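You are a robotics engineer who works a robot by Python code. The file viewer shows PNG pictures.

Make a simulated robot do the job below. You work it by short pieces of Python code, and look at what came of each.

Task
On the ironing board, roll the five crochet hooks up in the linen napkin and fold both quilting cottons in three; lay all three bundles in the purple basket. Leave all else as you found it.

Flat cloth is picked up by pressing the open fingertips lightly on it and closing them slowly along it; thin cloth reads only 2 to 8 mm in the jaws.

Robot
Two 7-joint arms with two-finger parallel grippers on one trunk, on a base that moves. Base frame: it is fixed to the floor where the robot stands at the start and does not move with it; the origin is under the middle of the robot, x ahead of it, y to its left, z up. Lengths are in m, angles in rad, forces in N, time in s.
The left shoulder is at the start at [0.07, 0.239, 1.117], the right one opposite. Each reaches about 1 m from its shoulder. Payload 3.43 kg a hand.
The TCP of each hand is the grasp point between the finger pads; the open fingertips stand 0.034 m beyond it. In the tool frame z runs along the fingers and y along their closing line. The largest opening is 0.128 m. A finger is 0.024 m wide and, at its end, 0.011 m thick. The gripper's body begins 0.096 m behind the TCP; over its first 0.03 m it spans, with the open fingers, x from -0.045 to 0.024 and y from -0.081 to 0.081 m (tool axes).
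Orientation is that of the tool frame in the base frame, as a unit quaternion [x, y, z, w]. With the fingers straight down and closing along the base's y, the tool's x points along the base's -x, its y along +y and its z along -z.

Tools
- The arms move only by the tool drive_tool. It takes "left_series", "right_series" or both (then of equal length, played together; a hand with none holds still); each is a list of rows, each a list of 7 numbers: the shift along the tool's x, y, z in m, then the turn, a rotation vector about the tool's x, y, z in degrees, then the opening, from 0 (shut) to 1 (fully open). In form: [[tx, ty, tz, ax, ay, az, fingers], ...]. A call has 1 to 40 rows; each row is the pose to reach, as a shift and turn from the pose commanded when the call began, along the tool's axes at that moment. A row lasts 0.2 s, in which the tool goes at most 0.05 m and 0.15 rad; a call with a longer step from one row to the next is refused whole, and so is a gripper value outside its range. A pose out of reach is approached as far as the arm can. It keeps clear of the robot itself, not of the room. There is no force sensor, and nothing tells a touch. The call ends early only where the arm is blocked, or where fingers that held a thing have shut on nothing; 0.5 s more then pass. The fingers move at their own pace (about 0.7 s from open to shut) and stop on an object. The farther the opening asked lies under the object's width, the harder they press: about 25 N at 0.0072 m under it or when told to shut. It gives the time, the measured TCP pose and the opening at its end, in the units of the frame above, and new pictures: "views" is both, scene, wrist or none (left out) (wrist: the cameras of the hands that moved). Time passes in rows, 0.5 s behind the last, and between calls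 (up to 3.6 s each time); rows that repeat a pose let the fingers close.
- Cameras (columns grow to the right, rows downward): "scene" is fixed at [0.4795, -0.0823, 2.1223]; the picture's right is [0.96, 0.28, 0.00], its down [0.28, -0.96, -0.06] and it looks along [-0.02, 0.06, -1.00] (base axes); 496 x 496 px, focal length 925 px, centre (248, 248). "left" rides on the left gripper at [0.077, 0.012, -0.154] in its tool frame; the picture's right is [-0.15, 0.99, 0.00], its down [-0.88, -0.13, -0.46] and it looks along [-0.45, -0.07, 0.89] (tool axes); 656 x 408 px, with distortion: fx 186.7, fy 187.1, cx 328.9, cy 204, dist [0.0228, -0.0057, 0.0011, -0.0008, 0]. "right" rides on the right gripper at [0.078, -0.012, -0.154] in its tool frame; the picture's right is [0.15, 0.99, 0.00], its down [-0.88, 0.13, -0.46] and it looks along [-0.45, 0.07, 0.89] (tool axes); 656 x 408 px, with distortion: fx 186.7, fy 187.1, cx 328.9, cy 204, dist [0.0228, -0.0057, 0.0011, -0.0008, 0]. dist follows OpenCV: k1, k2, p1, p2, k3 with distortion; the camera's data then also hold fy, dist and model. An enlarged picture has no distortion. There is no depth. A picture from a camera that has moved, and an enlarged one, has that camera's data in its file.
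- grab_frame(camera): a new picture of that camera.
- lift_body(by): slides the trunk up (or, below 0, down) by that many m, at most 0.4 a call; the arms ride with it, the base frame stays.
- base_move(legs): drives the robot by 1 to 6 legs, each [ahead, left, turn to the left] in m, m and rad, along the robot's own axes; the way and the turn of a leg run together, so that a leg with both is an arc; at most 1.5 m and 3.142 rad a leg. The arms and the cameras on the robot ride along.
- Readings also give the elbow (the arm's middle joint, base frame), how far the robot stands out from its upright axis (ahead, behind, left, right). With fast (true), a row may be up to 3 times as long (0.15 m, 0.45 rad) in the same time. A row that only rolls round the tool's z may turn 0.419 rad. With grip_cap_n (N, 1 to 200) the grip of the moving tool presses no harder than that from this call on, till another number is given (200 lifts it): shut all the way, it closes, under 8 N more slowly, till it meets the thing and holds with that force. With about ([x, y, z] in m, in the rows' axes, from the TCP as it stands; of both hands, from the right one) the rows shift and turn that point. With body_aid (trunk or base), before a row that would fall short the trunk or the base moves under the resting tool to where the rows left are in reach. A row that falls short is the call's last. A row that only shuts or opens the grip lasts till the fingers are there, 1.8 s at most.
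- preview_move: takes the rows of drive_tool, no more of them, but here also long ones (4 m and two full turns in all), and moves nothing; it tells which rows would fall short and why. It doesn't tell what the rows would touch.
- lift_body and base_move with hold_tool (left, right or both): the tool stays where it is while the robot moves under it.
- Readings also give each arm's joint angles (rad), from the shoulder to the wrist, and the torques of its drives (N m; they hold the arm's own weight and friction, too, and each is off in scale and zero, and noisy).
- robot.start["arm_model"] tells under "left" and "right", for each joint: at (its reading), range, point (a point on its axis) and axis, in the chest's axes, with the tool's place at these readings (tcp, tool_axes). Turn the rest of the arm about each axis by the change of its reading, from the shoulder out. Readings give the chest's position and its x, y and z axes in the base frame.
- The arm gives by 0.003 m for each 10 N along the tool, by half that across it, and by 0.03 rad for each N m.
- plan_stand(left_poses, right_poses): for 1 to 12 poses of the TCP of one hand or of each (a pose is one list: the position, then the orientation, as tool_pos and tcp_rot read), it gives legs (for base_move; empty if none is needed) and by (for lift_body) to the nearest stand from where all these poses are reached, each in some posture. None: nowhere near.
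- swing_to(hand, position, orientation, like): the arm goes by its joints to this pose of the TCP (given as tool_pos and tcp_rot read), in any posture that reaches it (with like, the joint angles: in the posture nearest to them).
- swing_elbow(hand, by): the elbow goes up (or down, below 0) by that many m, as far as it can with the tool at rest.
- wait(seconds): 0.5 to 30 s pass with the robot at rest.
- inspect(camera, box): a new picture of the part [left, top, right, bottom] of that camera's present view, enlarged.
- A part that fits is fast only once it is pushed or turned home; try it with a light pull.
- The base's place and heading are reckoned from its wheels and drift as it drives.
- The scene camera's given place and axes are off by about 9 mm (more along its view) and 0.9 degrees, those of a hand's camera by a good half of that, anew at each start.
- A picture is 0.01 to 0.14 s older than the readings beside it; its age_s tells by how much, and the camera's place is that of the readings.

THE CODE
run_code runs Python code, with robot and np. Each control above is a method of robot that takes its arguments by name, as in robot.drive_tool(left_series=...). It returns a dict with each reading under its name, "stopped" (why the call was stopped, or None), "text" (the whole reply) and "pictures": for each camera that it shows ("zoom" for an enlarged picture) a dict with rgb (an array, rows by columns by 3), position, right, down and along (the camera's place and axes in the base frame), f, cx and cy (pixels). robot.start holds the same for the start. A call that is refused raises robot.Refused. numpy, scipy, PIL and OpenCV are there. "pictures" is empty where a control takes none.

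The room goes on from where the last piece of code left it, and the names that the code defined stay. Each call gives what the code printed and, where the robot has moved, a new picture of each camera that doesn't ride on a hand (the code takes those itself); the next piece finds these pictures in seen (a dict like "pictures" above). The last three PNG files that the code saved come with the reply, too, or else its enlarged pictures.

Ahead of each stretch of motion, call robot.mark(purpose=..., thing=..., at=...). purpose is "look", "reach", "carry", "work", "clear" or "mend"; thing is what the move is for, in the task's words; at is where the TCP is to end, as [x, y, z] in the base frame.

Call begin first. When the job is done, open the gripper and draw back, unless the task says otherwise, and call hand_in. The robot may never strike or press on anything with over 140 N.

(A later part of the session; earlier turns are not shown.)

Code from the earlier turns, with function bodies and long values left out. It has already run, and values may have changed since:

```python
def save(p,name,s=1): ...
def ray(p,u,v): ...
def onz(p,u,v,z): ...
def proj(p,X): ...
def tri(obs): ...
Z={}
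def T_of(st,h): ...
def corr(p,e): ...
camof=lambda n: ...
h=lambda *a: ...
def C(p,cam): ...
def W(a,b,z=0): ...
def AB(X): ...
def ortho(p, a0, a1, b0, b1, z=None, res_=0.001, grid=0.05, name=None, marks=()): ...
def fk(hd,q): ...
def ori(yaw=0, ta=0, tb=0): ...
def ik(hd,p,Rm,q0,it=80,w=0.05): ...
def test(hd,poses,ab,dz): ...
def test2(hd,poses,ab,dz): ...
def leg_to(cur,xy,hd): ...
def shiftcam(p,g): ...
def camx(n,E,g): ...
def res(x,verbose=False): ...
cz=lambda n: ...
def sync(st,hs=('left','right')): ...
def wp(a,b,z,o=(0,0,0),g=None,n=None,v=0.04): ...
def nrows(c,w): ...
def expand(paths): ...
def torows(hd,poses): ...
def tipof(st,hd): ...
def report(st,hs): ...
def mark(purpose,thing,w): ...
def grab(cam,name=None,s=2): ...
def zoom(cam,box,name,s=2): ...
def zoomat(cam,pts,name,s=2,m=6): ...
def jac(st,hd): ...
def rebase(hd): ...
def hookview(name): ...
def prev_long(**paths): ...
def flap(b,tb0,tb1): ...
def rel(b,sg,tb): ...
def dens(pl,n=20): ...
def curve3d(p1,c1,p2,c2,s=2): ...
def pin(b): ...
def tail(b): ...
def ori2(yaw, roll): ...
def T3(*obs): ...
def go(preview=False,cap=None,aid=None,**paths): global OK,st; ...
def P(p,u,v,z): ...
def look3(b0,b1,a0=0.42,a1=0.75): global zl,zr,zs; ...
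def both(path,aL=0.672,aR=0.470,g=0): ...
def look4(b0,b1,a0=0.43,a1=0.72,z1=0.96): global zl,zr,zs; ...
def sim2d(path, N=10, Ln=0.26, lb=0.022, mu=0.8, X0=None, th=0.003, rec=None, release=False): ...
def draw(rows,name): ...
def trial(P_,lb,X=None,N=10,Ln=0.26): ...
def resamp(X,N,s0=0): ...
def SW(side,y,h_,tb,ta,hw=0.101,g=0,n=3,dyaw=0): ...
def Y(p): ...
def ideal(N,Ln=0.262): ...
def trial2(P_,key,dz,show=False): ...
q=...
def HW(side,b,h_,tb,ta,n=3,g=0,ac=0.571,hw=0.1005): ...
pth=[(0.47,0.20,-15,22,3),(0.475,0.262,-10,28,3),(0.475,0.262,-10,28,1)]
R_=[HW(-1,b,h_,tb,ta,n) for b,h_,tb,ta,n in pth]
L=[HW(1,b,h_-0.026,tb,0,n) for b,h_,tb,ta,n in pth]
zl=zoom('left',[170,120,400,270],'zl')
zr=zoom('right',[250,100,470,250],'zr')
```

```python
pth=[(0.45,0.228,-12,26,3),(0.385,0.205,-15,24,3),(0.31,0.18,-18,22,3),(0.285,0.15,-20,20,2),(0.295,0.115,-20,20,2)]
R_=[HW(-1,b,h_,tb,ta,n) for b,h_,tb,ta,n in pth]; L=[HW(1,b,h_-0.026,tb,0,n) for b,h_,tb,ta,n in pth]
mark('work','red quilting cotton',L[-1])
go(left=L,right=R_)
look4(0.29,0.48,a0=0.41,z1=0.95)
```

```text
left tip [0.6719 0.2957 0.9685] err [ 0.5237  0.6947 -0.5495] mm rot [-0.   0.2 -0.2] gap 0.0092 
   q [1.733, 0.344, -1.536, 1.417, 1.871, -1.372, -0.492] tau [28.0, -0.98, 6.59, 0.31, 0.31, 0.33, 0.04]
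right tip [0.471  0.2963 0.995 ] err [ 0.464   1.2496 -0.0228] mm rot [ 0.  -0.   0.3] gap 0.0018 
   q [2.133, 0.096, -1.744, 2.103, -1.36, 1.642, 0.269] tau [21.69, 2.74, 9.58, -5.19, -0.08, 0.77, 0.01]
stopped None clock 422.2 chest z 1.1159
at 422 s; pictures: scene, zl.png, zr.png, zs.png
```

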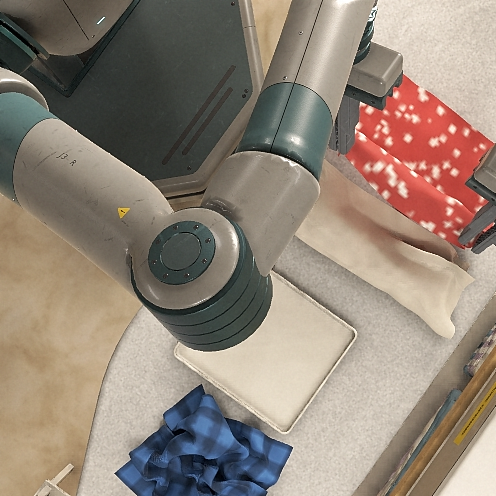

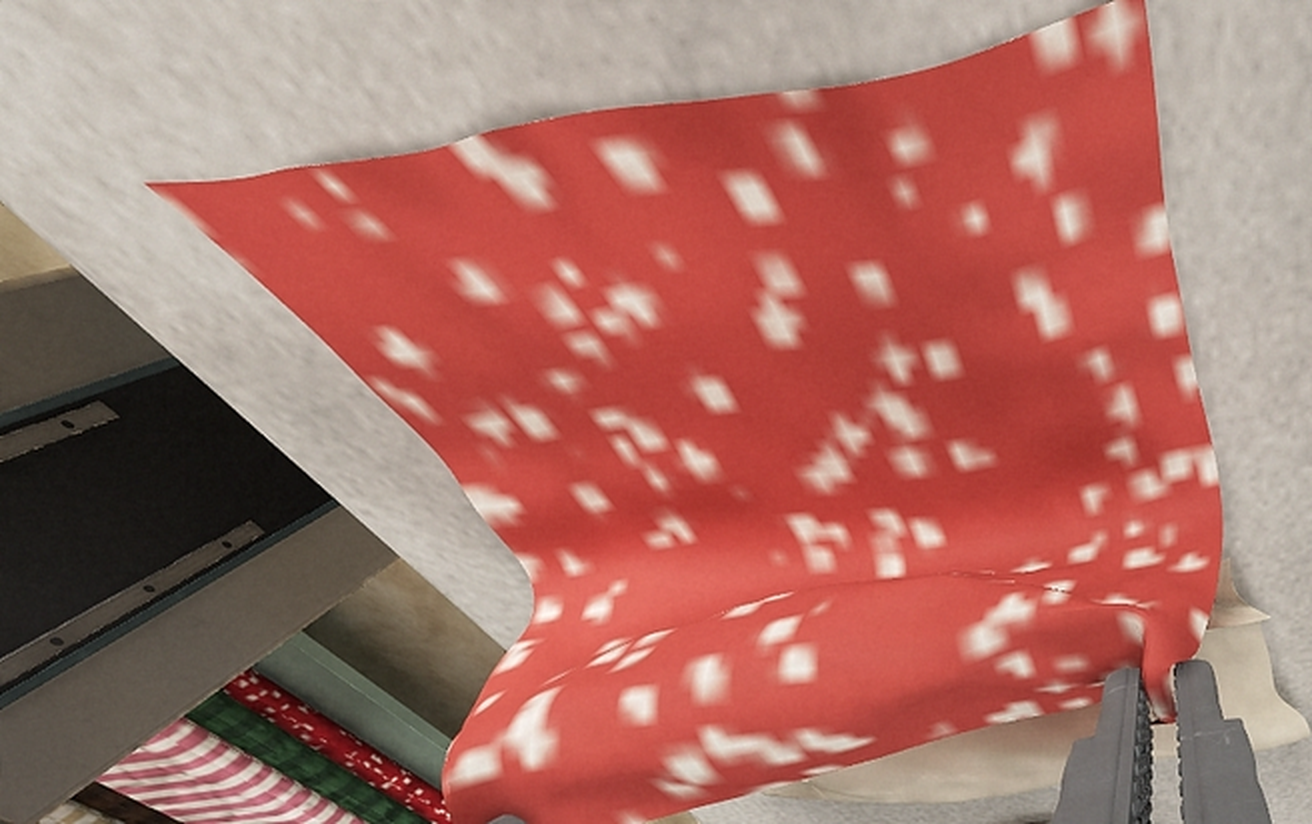

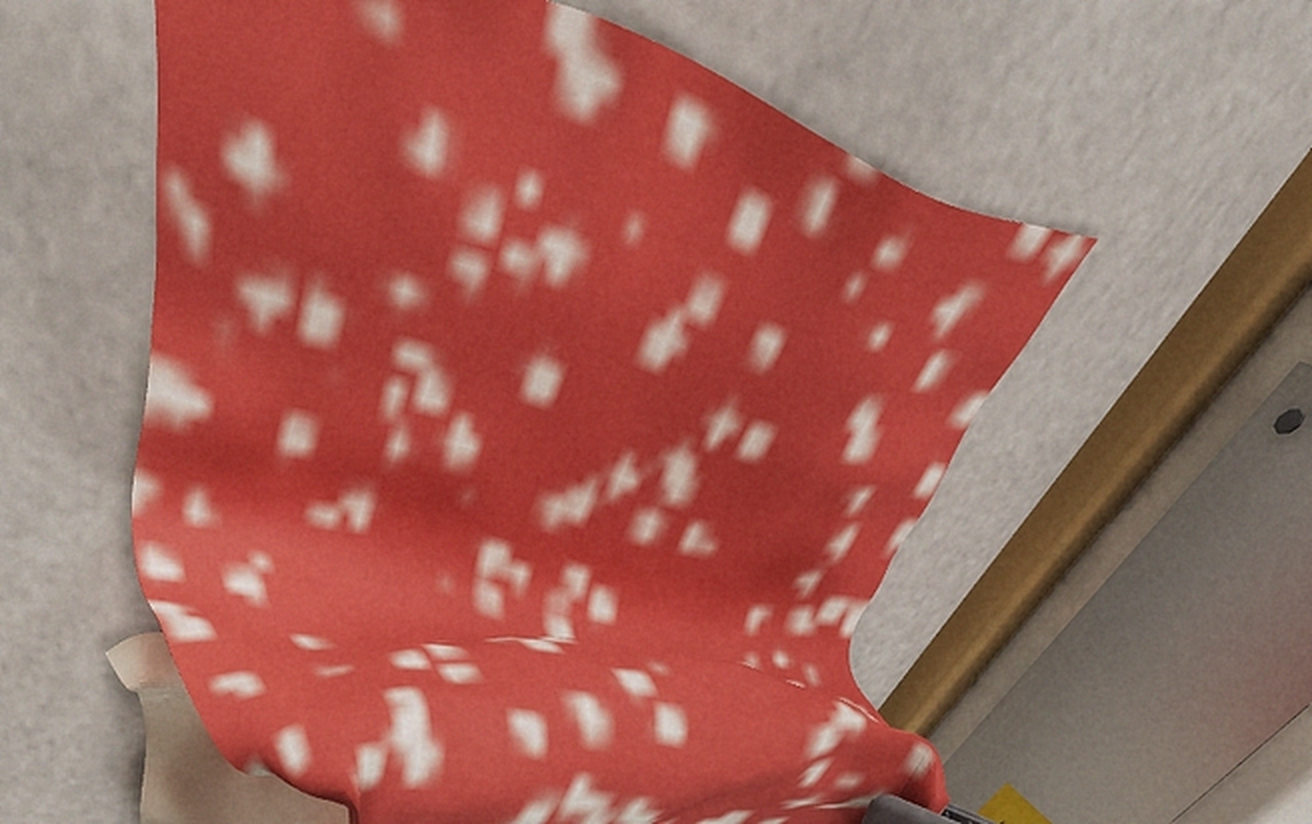

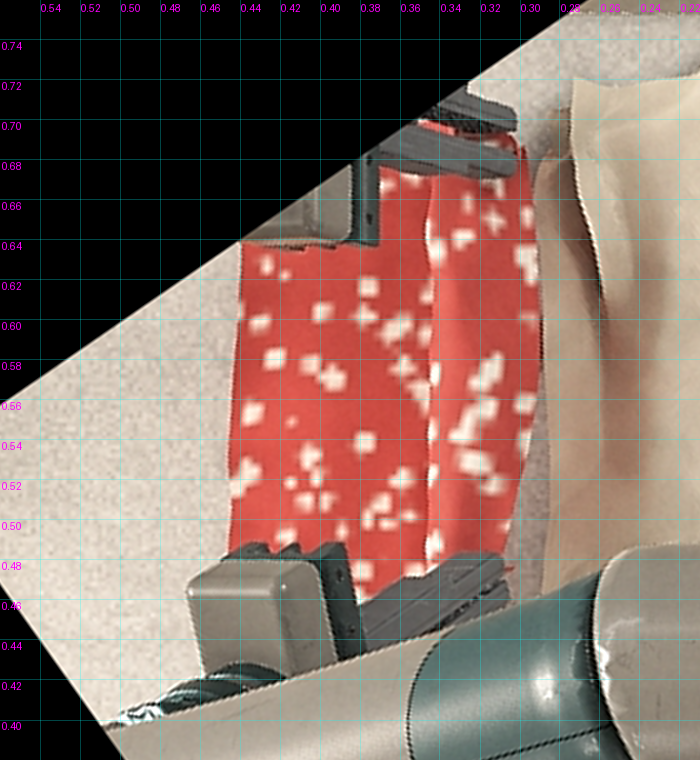

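```python
print('NL',P(zl,146,183,0.8795),'FL',P(zr,1097,238,0.8795))
print('free edge',[P(zl,*q,0.8795)[:2] for q in [(315,167),(480,133),(640,104),(800,90),(950,62)]])
for p,q in [((712,393),(541,380)),((590,497),(296,434)),((490,505),(180,392)),((940,360),(757,440)),((1043,305),(862,430)),((1165,315),(930,480)),((1122,403),(840,542)),((970,457),(697,540)),((910,462),(648,525)),((828,468),(570,503)),((698,460),(460,442)),((670,530),(343,510)),((928,532),(602,603)),((888,565),(560,625)),((1190,462),(840,610)),((548,608),(160,563))]:
    print(p,T3((zl,*p),(zr,*q)))
Z['lay_l']=zl; Z['lay_r']=zr
```

```text
NL [0.4277 0.4468 0.8795] FL [0.693  0.4424 0.8795]
free edge [array([0.4733, 0.4431]), array([0.5205, 0.4427]), array([0.564 , 0.4416]), array([0.6047, 0.4381]), array([0.6436, 0.4374])]
(712, 393) (array([0.538 , 0.3758, 0.8785]), [0.0001, 0.0001])
(590, 497) (array([0.4729, 0.3503, 0.879 ]), [0.0, 0.0])
(490, 505) (array([0.4411, 0.3557, 0.884 ]), [0.0004, 0.0004])
(940, 360) (array([0.6156, 0.3741, 0.8795]), [0.0002, 0.0002])
(1043, 305) (array([0.6523, 0.3835, 0.8792]), [0.0001, 0.0001])
(1165, 315) (array([0.689 , 0.3755, 0.8818]), [0.0001, 0.0001])
(1122, 403) (array([0.6711, 0.3508, 0.8791]), [0.0005, 0.0005])
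(970, 457) (array([0.6138, 0.3419, 0.8784]), [0.0002, 0.0002])
(910, 462) (array([0.5922, 0.3439, 0.8789]), [0.0002, 0.0002])
(828, 468) (array([0.5621, 0.3459, 0.8779]), [0.0, 0.0])
(698, 460) (array([0.5197, 0.3565, 0.8791]), [0.0, 0.0])
(670, 530) (array([0.4909, 0.3327, 0.8777]), [0.0003, 0.0003])
(928, 532) (array([0.588 , 0.317 , 0.8799]), [0.0002, 0.0002])
(888, 565) (array([0.5706, 0.3106, 0.8877]), [0.0006, 0.0006])
(1190, 462) (array([0.6919, 0.3268, 0.8783]), [0.0, 0.0])
(548, 608) (array([0.4382, 0.3183, 0.8957]), [0.0003, 0.0003])
at 422 s; pictures: none, as the robot has not moved
```

```python
C0=np.array([0.566,0.443]); sk=0; tv=np.array([1.,0]); nv=np.array([0,1.])
R_=[SW(-1,-0.09,0.125,-20,18,hw=0.1005),SW(-1,-0.008,0.10,-20,16,hw=0.1005,n=4)]
L=[SW(1,-0.088,0.099,-20,0,hw=0.1005),SW(1,-0.005,0.075,-20,0,hw=0.1005,n=4)]
go(left=L,right=R_)
look4(0.32,0.47,a0=0.41,z1=0.93)
```

```text
left tip [0.6662 0.4385 0.9543] err [-0.1382  0.5828 -0.7495] mm rot [-0.   0.2 -0.2] gap 0.0092 
   q [1.696, 0.625, -1.515, 1.55, 1.878, -1.419, -0.637] tau [26.98, -2.11, 6.91, 1.09, 0.35, 0.21, 0.08]
right tip [0.4651 0.4365 0.9801] err [-0.4371  1.3298  0.0881] mm rot [ 0.2 -0.1  0.1] gap 0.0018 
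   q [2.082, -0.215, -1.721, 1.716, -1.29, 1.663, 0.213] tau [21.47, 6.87, 10.3, -5.13, -0.02, 0.64, 0.0]
stopped None clock 424.2 chest z 1.1158
at 424 s; pictures: scene, zl.png, zr.png, zs.png
```

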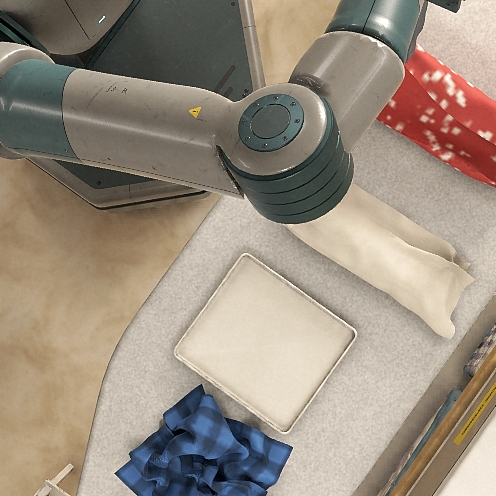

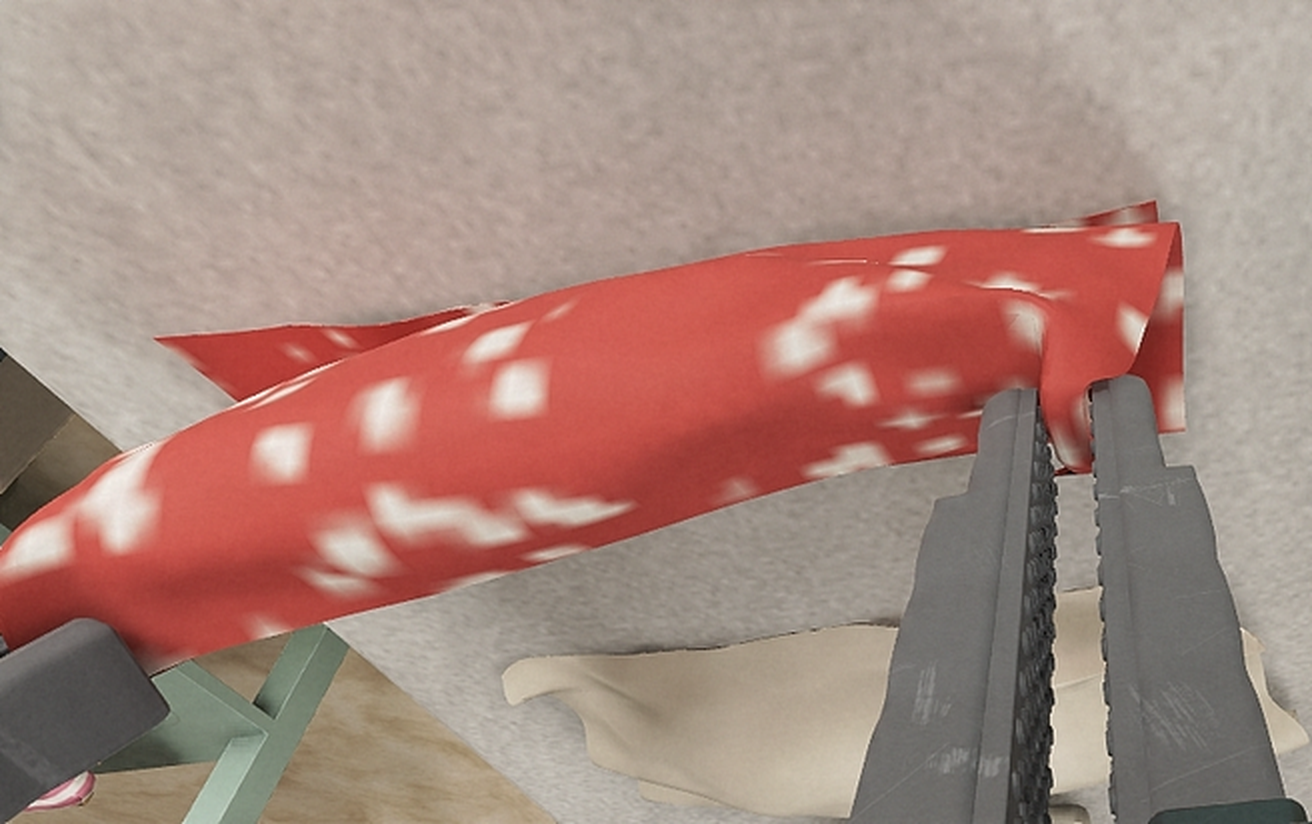

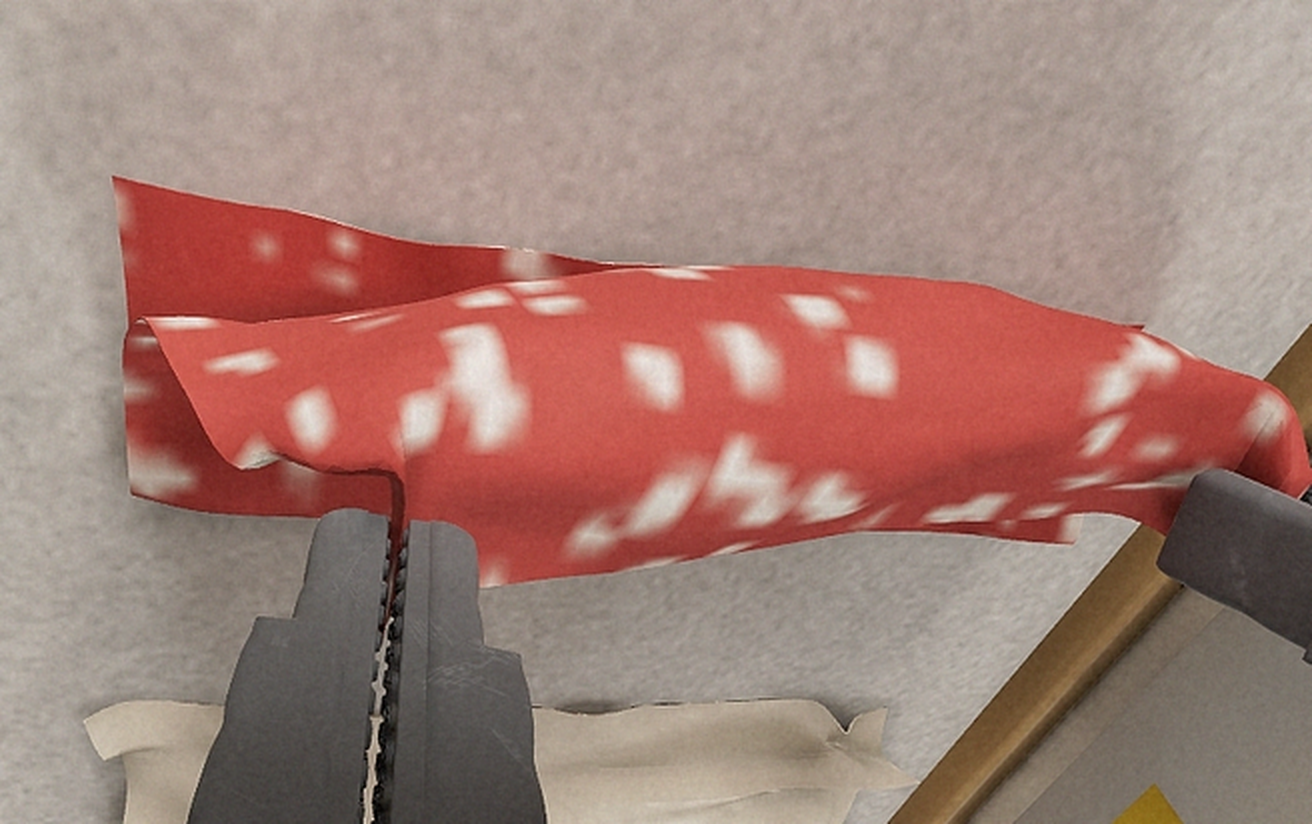

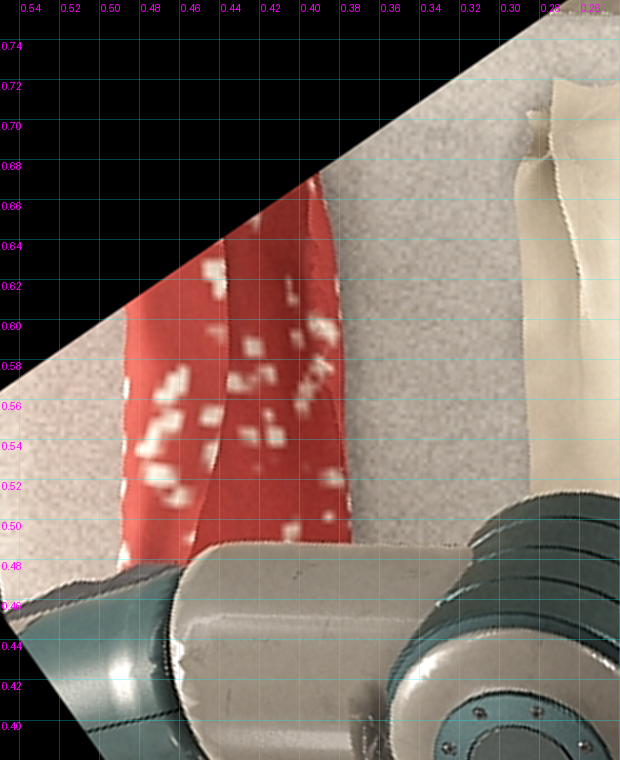

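```python
print('NL',P(zr,112,176,0.8795),'FL',P(zl,1156,201,0.8795))
print('far crease',T3((zl,1184,431),(zr,1074,543)))
for z in (0.88,0.89,0.90,0.91): print(z,P(zr,131,494,z))
zs=zoomat('scene',[(0.48,0.36,0.88),(0.48,0.5,0.88),(0.68,0.36,0.88)],'zs',m=2)
zl=zoomat('left',[(0.62,0.34,0.88),(0.62,0.46,0.88),(0.72,0.34,0.88),(0.72,0.46,0.88)],'zl',m=2)
zr=zoomat('right',[(0.41,0.34,0.88),(0.41,0.46,0.88),(0.50,0.34,0.88),(0.50,0.46,0.88)],'zr',m=2)
```

```text
NL [0.4257 0.4477 0.8795] FL [0.6926 0.443  0.8795]
far crease (array([0.6933, 0.3873, 0.9045]), [0.0001, 0.0001])
0.88 [0.4344 0.3675 0.88  ]
0.89 [0.4333 0.376  0.89  ]
0.9 [0.4323 0.3844 0.9   ]
0.91 [0.4313 0.3929 0.91  ]
at 424 s; pictures: zs.png, zl.png, zr.png
```

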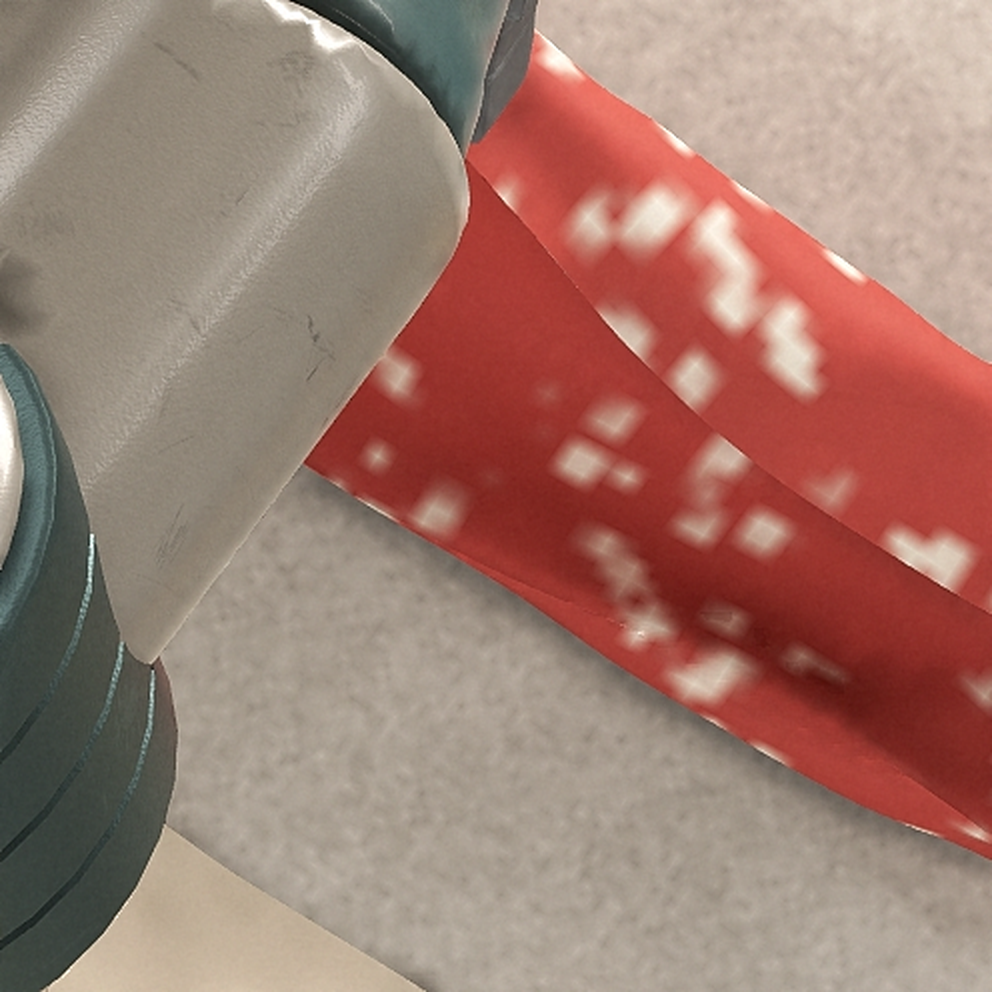

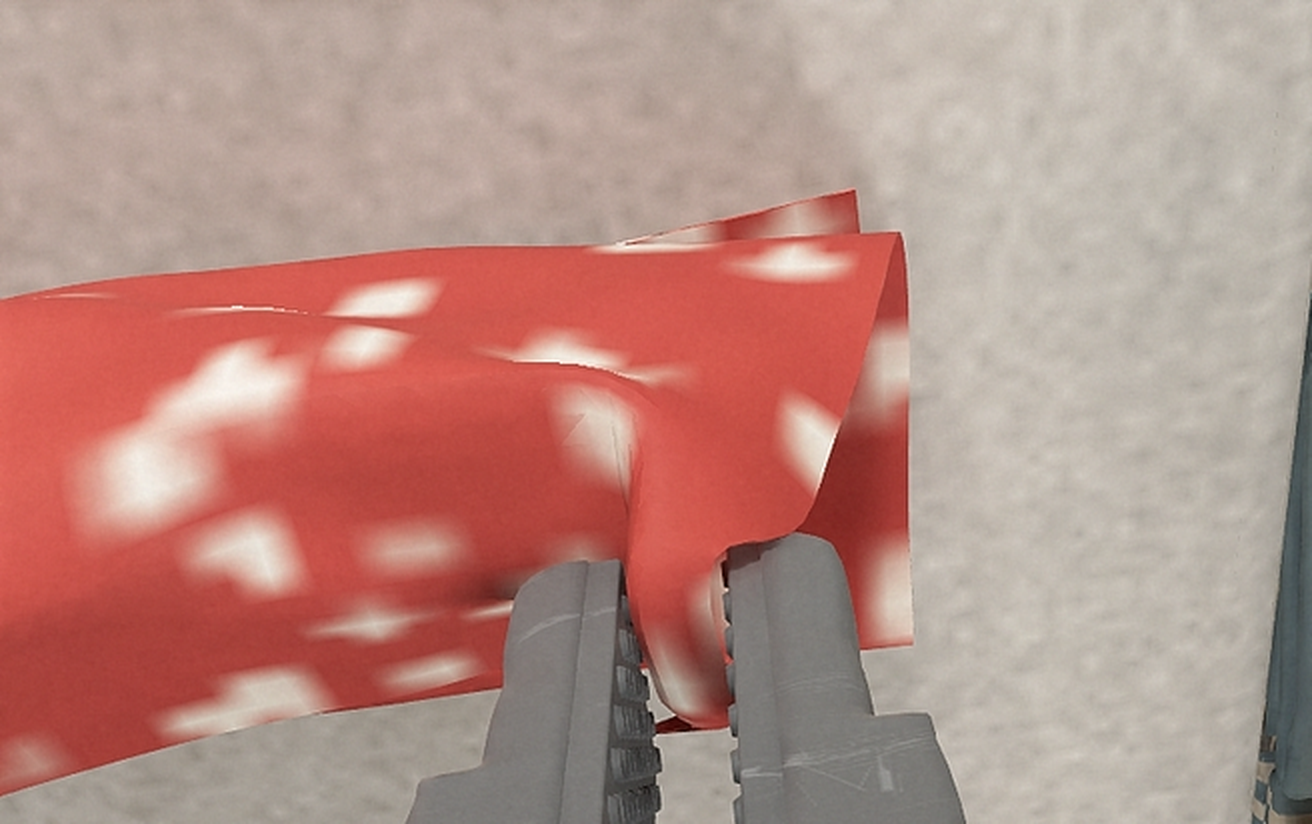

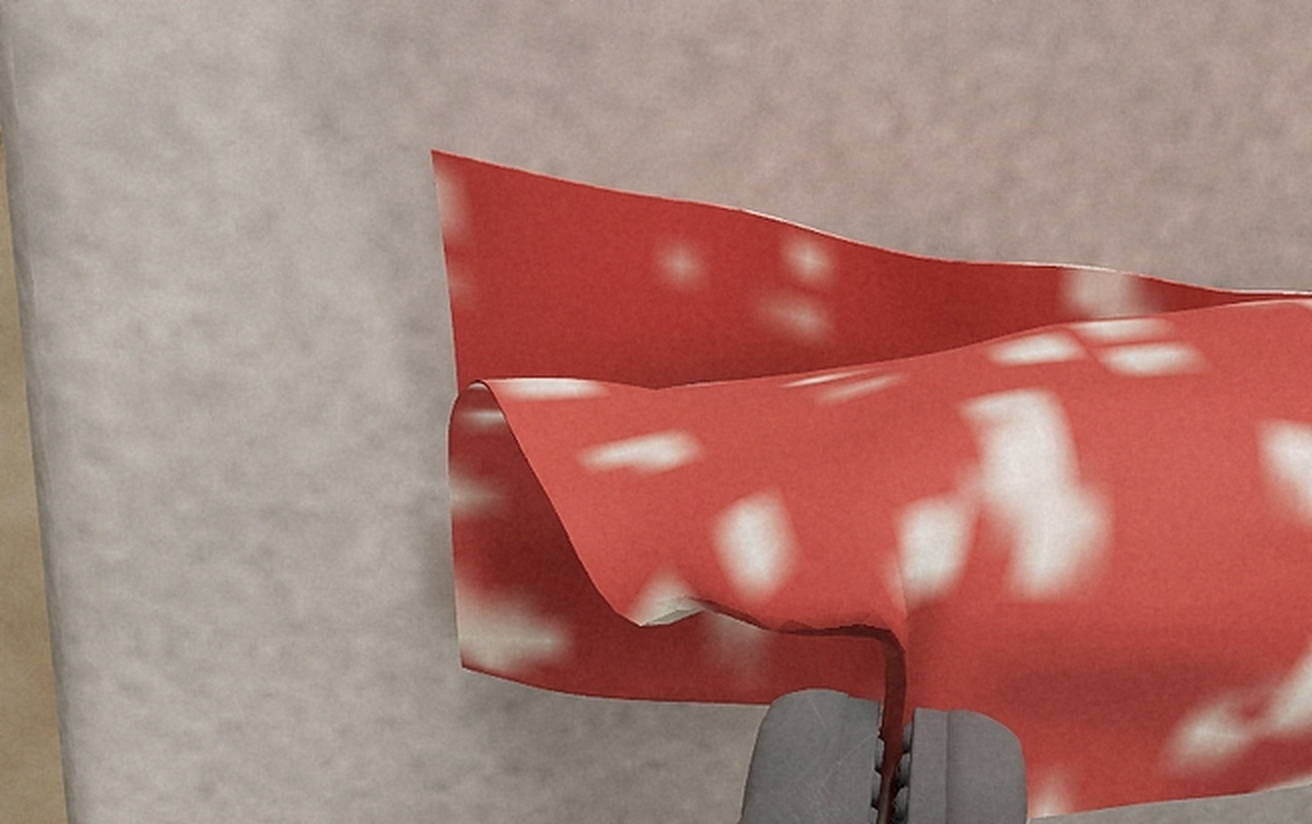

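```python
R_=[SW(-1,-0.026,0.082,-20,14,hw=0.1005,n=2),SW(-1,-0.034,0.058,-16,12,hw=0.1005,n=2)]
L=[SW(1,-0.026,0.058,-20,0,hw=0.1005,n=2),SW(1,-0.030,0.038,-16,0,hw=0.1005,n=2)]
go(left=L,right=R_)
look4(0.33,0.47,a0=0.41,z1=0.91)
```

```text
left tip [0.6664 0.4144 0.9175] err [-0.1167  1.3883 -0.4829] mm rot [-0.  -0.   0.3] gap 0.0092 
   q [1.689, 0.557, -1.583, 1.559, 1.815, -1.382, -0.569] tau [27.05, -1.1, 7.13, 0.95, 0.3, 0.29, 0.06]
right tip [0.4653 0.41   0.9375] err [-0.2185  1.0454 -0.5687] mm rot [-0.1 -0.   0.1] gap 0.0018 
   q [2.009, -0.126, -1.761, 1.815, -1.326, 1.571, 0.251] tau [22.58, 5.06, 10.43, -4.14, -0.02, 0.52, 0.17]
stopped None clock 426.3 chest z 1.1157
at 426 s; pictures: scene, zl.png, zr.png, zs.png
```

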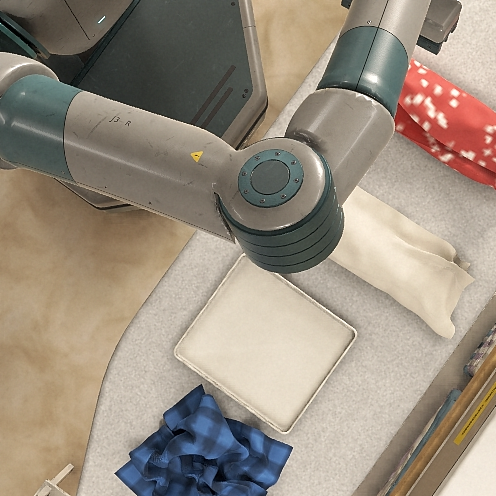

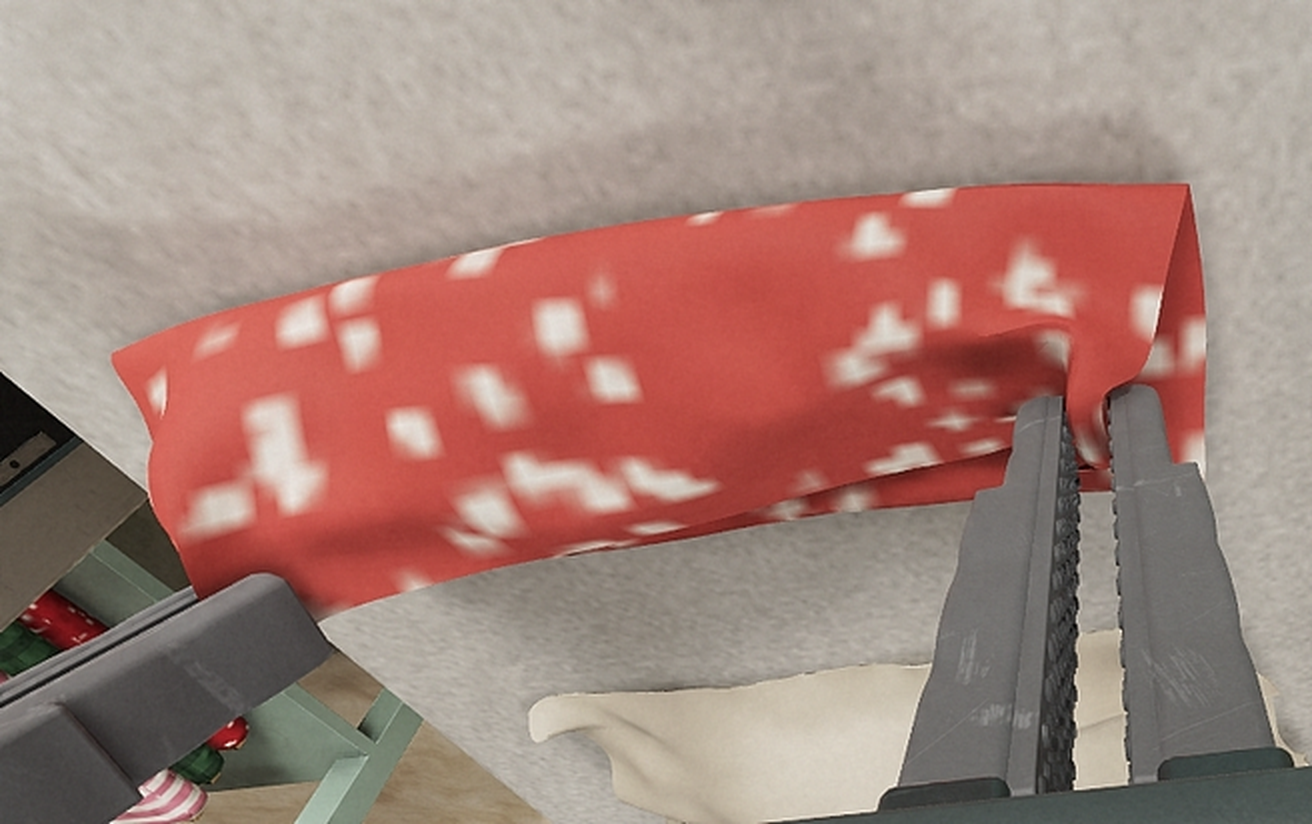

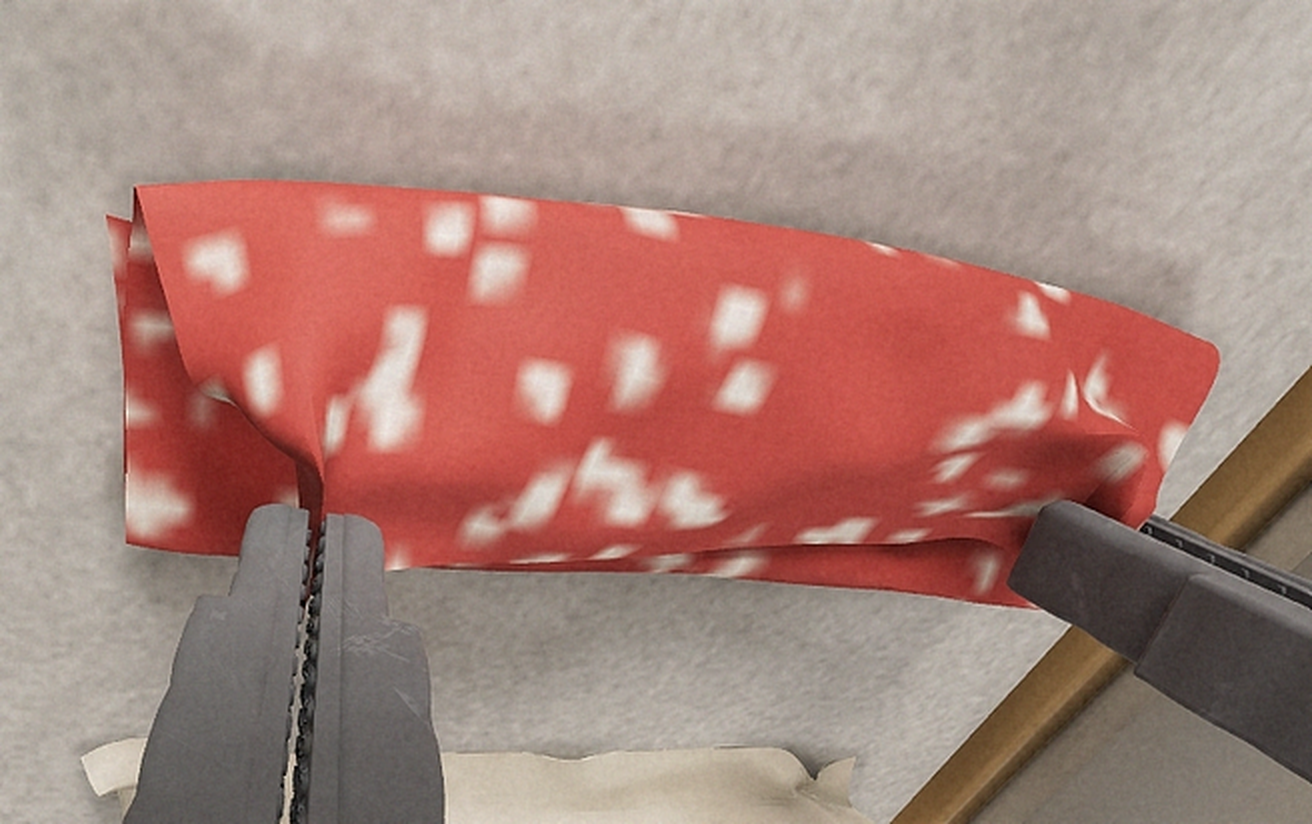

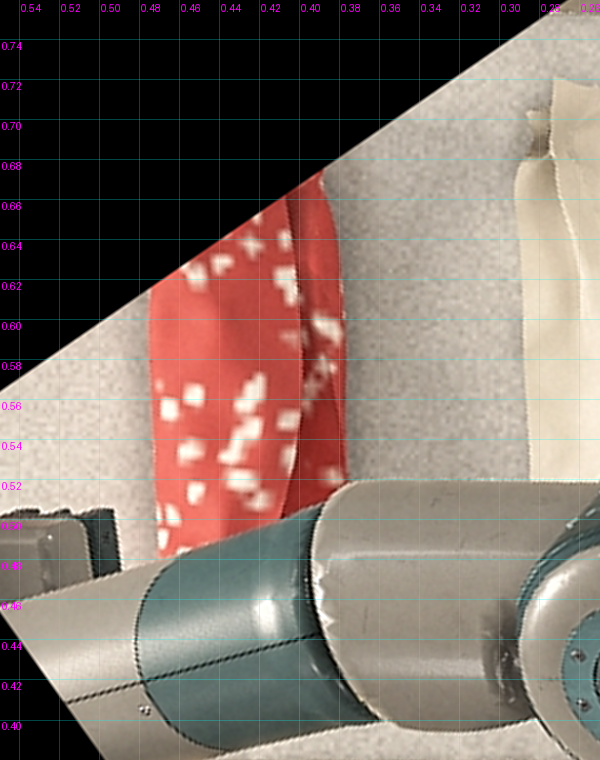

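```python
R_=[SW(-1,-0.055,0.045,-8,8,hw=0.1005,n=2),SW(-1,-0.068,0.028,0,4,hw=0.1005,n=2)]
L=[SW(1,-0.042,0.035,-8,0,hw=0.1005,n=2),SW(1,-0.052,0.027,0,0,hw=0.1005,n=2)]
mark('work','red quilting cotton',L[-1])
go(left=L,right=R_)
R_=[SW(-1,-0.068,0.028,0,4,hw=0.116,g=0.036,n=4),SW(-1,-0.068,0.07,0,6,hw=0.122,g=0.04,n=2),SW(-1,-0.075,0.13,0,10,hw=0.13,g=0.04,n=2)]
L=[SW(1,-0.052,0.027,0,0,hw=0.113,g=0.038,n=4),SW(1,-0.052,0.07,0,0,hw=0.117,g=0.04,n=2),SW(1,-0.075,0.13,0,0,hw=0.115,g=0.04,n=2)]
mark('clear','red quilting cotton',L[-1])
if OK: go(left=L,right=R_)
look4(0.34,0.48,a0=0.41,z1=0.91)
```

```text
left tip [0.6662 0.3922 0.9064] err [-0.2965  1.1124 -0.6   ] mm rot [ 0.2 -0.   0. ] gap 0.0092 
   q [1.749, 0.363, -1.682, 1.477, 1.735, -1.539, -0.466] tau [27.76, -1.74, 6.57, -0.04, 0.19, -0.08, 0.03]
right tip [0.4647 0.3759 0.9077] err [-0.7036  0.7549 -0.3172] mm rot [0.2 0.  0.2] gap 0.0018 
   q [1.883, 0.15, -1.721, 1.993, -1.398, 1.37, 0.23] tau [24.12, 1.79, 11.64, -3.94, 0.21, 0.33, 0.04]
stopped None clock 427.9 chest z 1.1157
left tip [0.6806 0.3696 1.0096] err [-0.3214  1.5425 -0.4   ] mm rot [0.2 0.1 0. ] gap 0.0382 
   q [1.868, 0.274, -1.62, 1.299, 1.836, -1.679, -0.536] tau [29.0, 0.34, 6.31, 0.28, 0.16, -0.01, 0.06]
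right tip [0.4358 0.3691 1.0098] err [-0.1918  1.1019 -0.1835] mm rot [-0.1  0.   0.4] gap 0.0397 
   q [2.07, 0.161, -1.592, 2.066, -1.276, 1.45, 0.304] tau [22.88, 1.45, 10.61, -5.57, 0.07, 0.42, 0.1]
stopped None clock 430.9 chest z 1.1167
at 431 s; pictures: scene, zl.png, zr.png, zs.png
```

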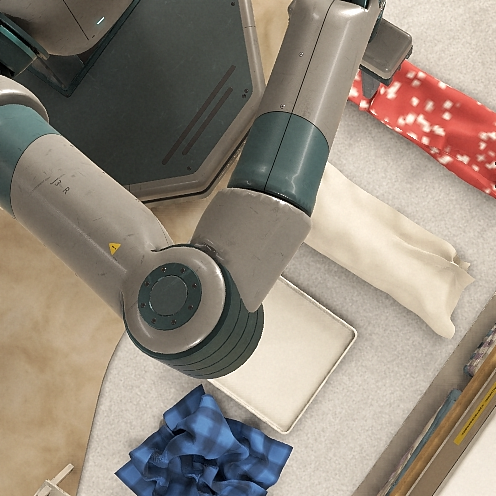

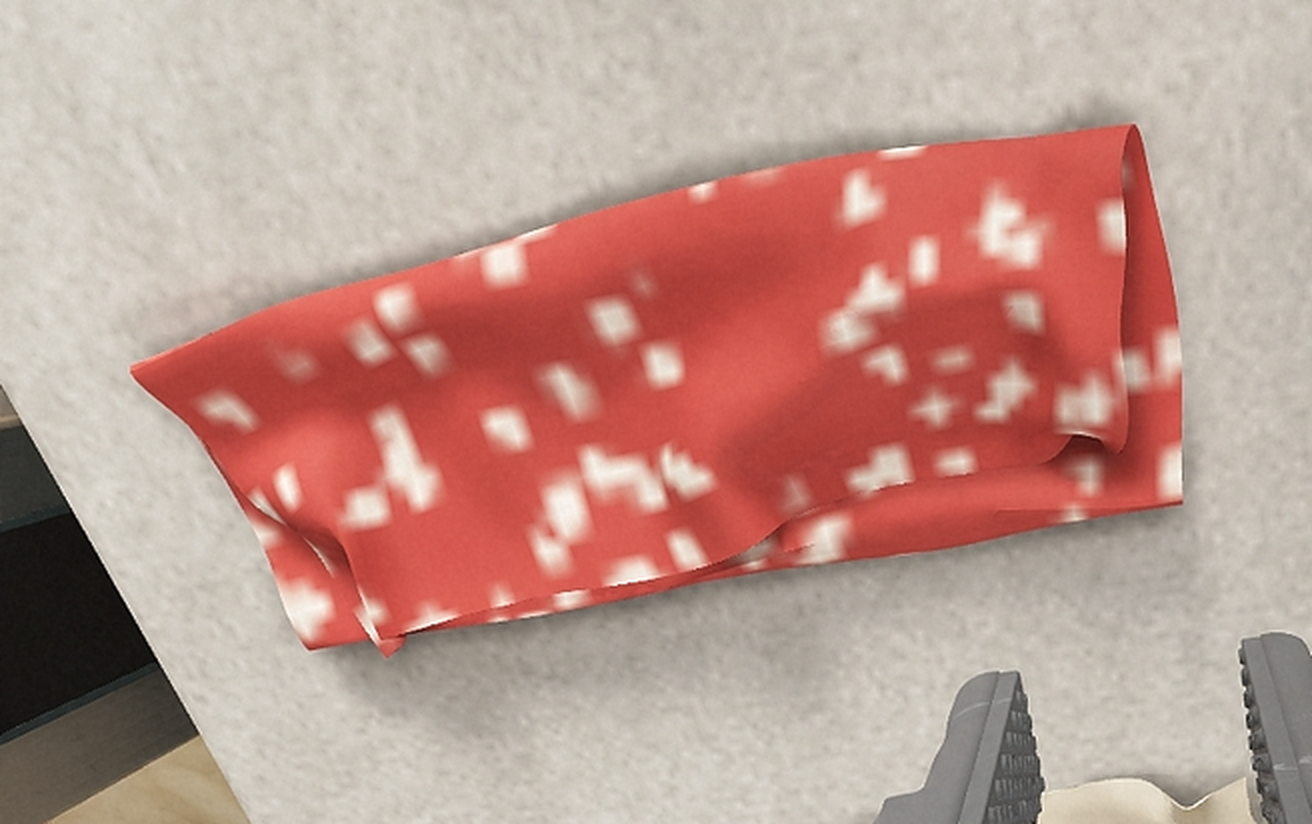

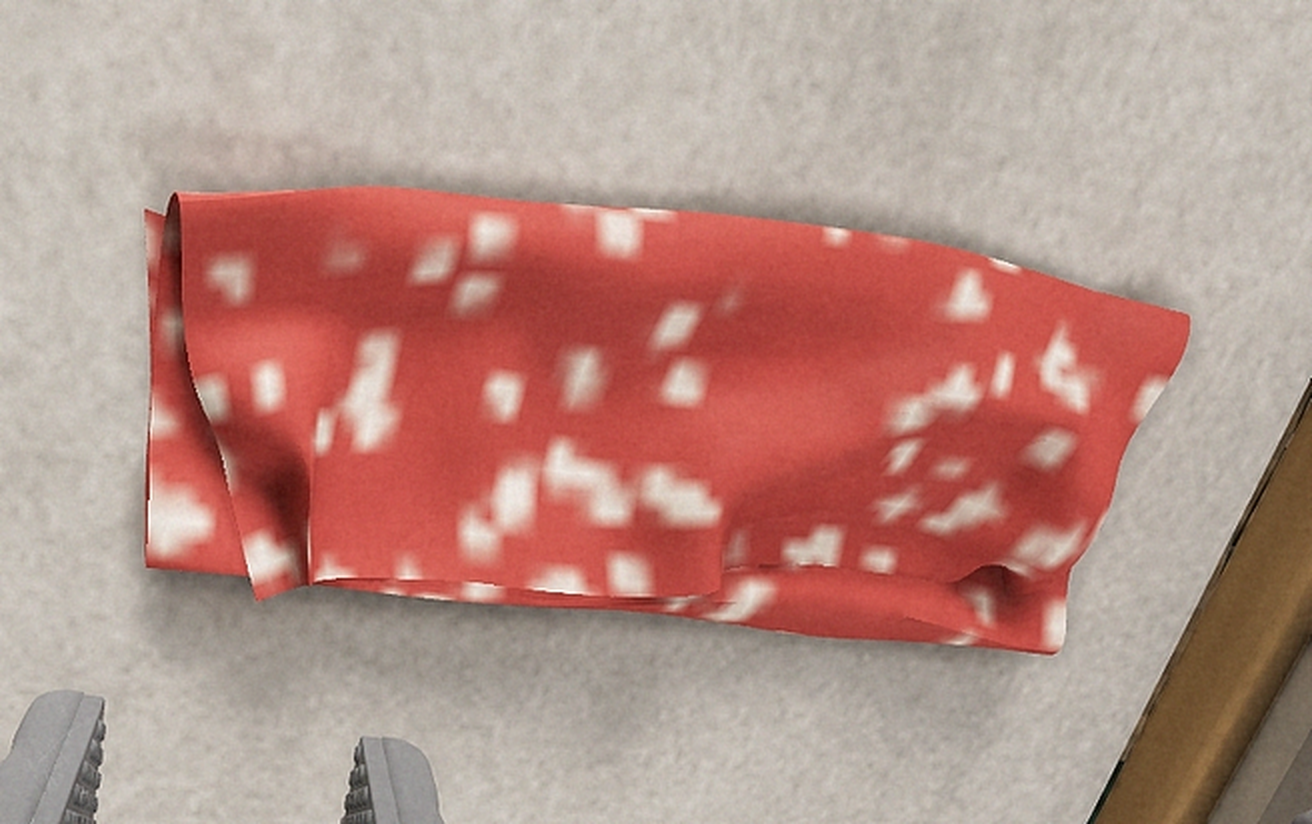

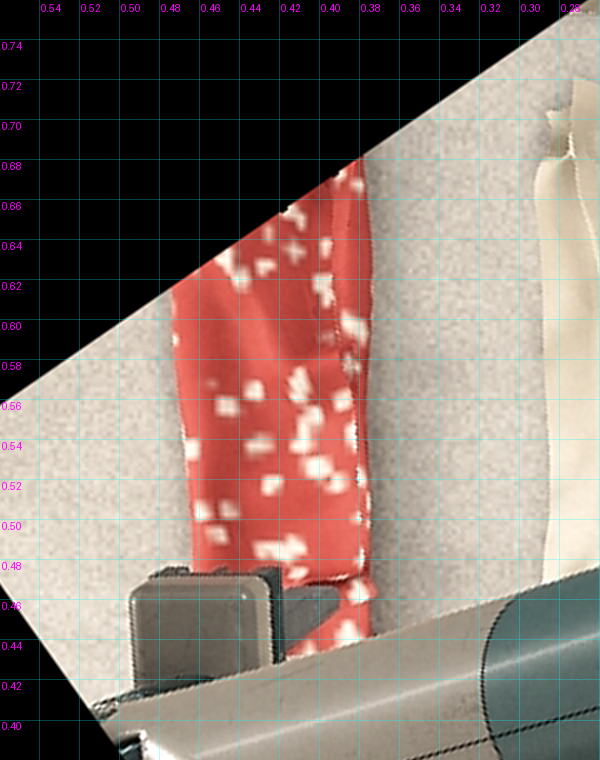

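```python
for nm,p,q in [('near crease1',(308,650),(146,568)),('near top corner',(388,657),(257,600)),('near pleat',(380,637),(312,584)),('far crease1',(1182,503),(1058,654)),('far top corner',(1118,452),(1068,566)),('far crease2',(1133,125),(1188,318)),('near crease2',(132,370),(177,192)),('edge dot',(885,468),(815,547)),('edge dot2',(955,462),(878,558)),('mid',(683,548),(630,575)),('top',(660,365),(683,383)),('ridge',(1075,515),(962,638))]:
    print(nm,T3((zl,*p),(zr,*q)))
Z['red_l']=zl; Z['red_r']=zr
save(Z['r1_basket'],'a.png',2); save(Z['r_basket'],'b.png',2); save(Z['r_desk'],'c.png',2)
for k in ('r1_basket','r_basket','r_desk','l_back'): print(k,AB(np.array(Z[k]['position'])))
```

```text
near crease1 (array([0.4341, 0.3697, 0.8839]), [0.0001, 0.0001])
near top corner (array([0.4617, 0.3663, 0.8904]), [0.0003, 0.0003])
near pleat (array([0.4717, 0.3754, 0.9031]), [0.0, 0.0])
far crease1 (array([0.6946, 0.3769, 0.892 ]), [0.0002, 0.0002])
far top corner (array([0.6799, 0.3982, 0.8985]), [0.0043, 0.0043])
far crease2 (array([0.6945, 0.4659, 0.8847]), [0.0001, 0.0001])
near crease2 (array([0.4309, 0.4513, 0.8901]), [0.0009, 0.0009])
edge dot (array([0.6151, 0.3955, 0.8803]), [0.0001, 0.0001])
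edge dot2 (array([0.6347, 0.3947, 0.8812]), [0.0003, 0.0003])
mid (array([0.5577, 0.3845, 0.8919]), [0.0001, 0.0001])
top (array([0.5628, 0.4307, 0.8807]), [0.0001, 0.0001])
ridge (array([0.6653, 0.3771, 0.8879]), [0.0004, 0.0004])
r1_basket [ 0.4517 -0.0929  1.2349]
r_basket [ 0.5289 -0.1304  1.235 ]
r_desk [ 0.5289 -0.1304  1.235 ]
l_back [0.4281 0.4647 1.1961]
at 431 s; pictures: a.png, b.png, c.png
```

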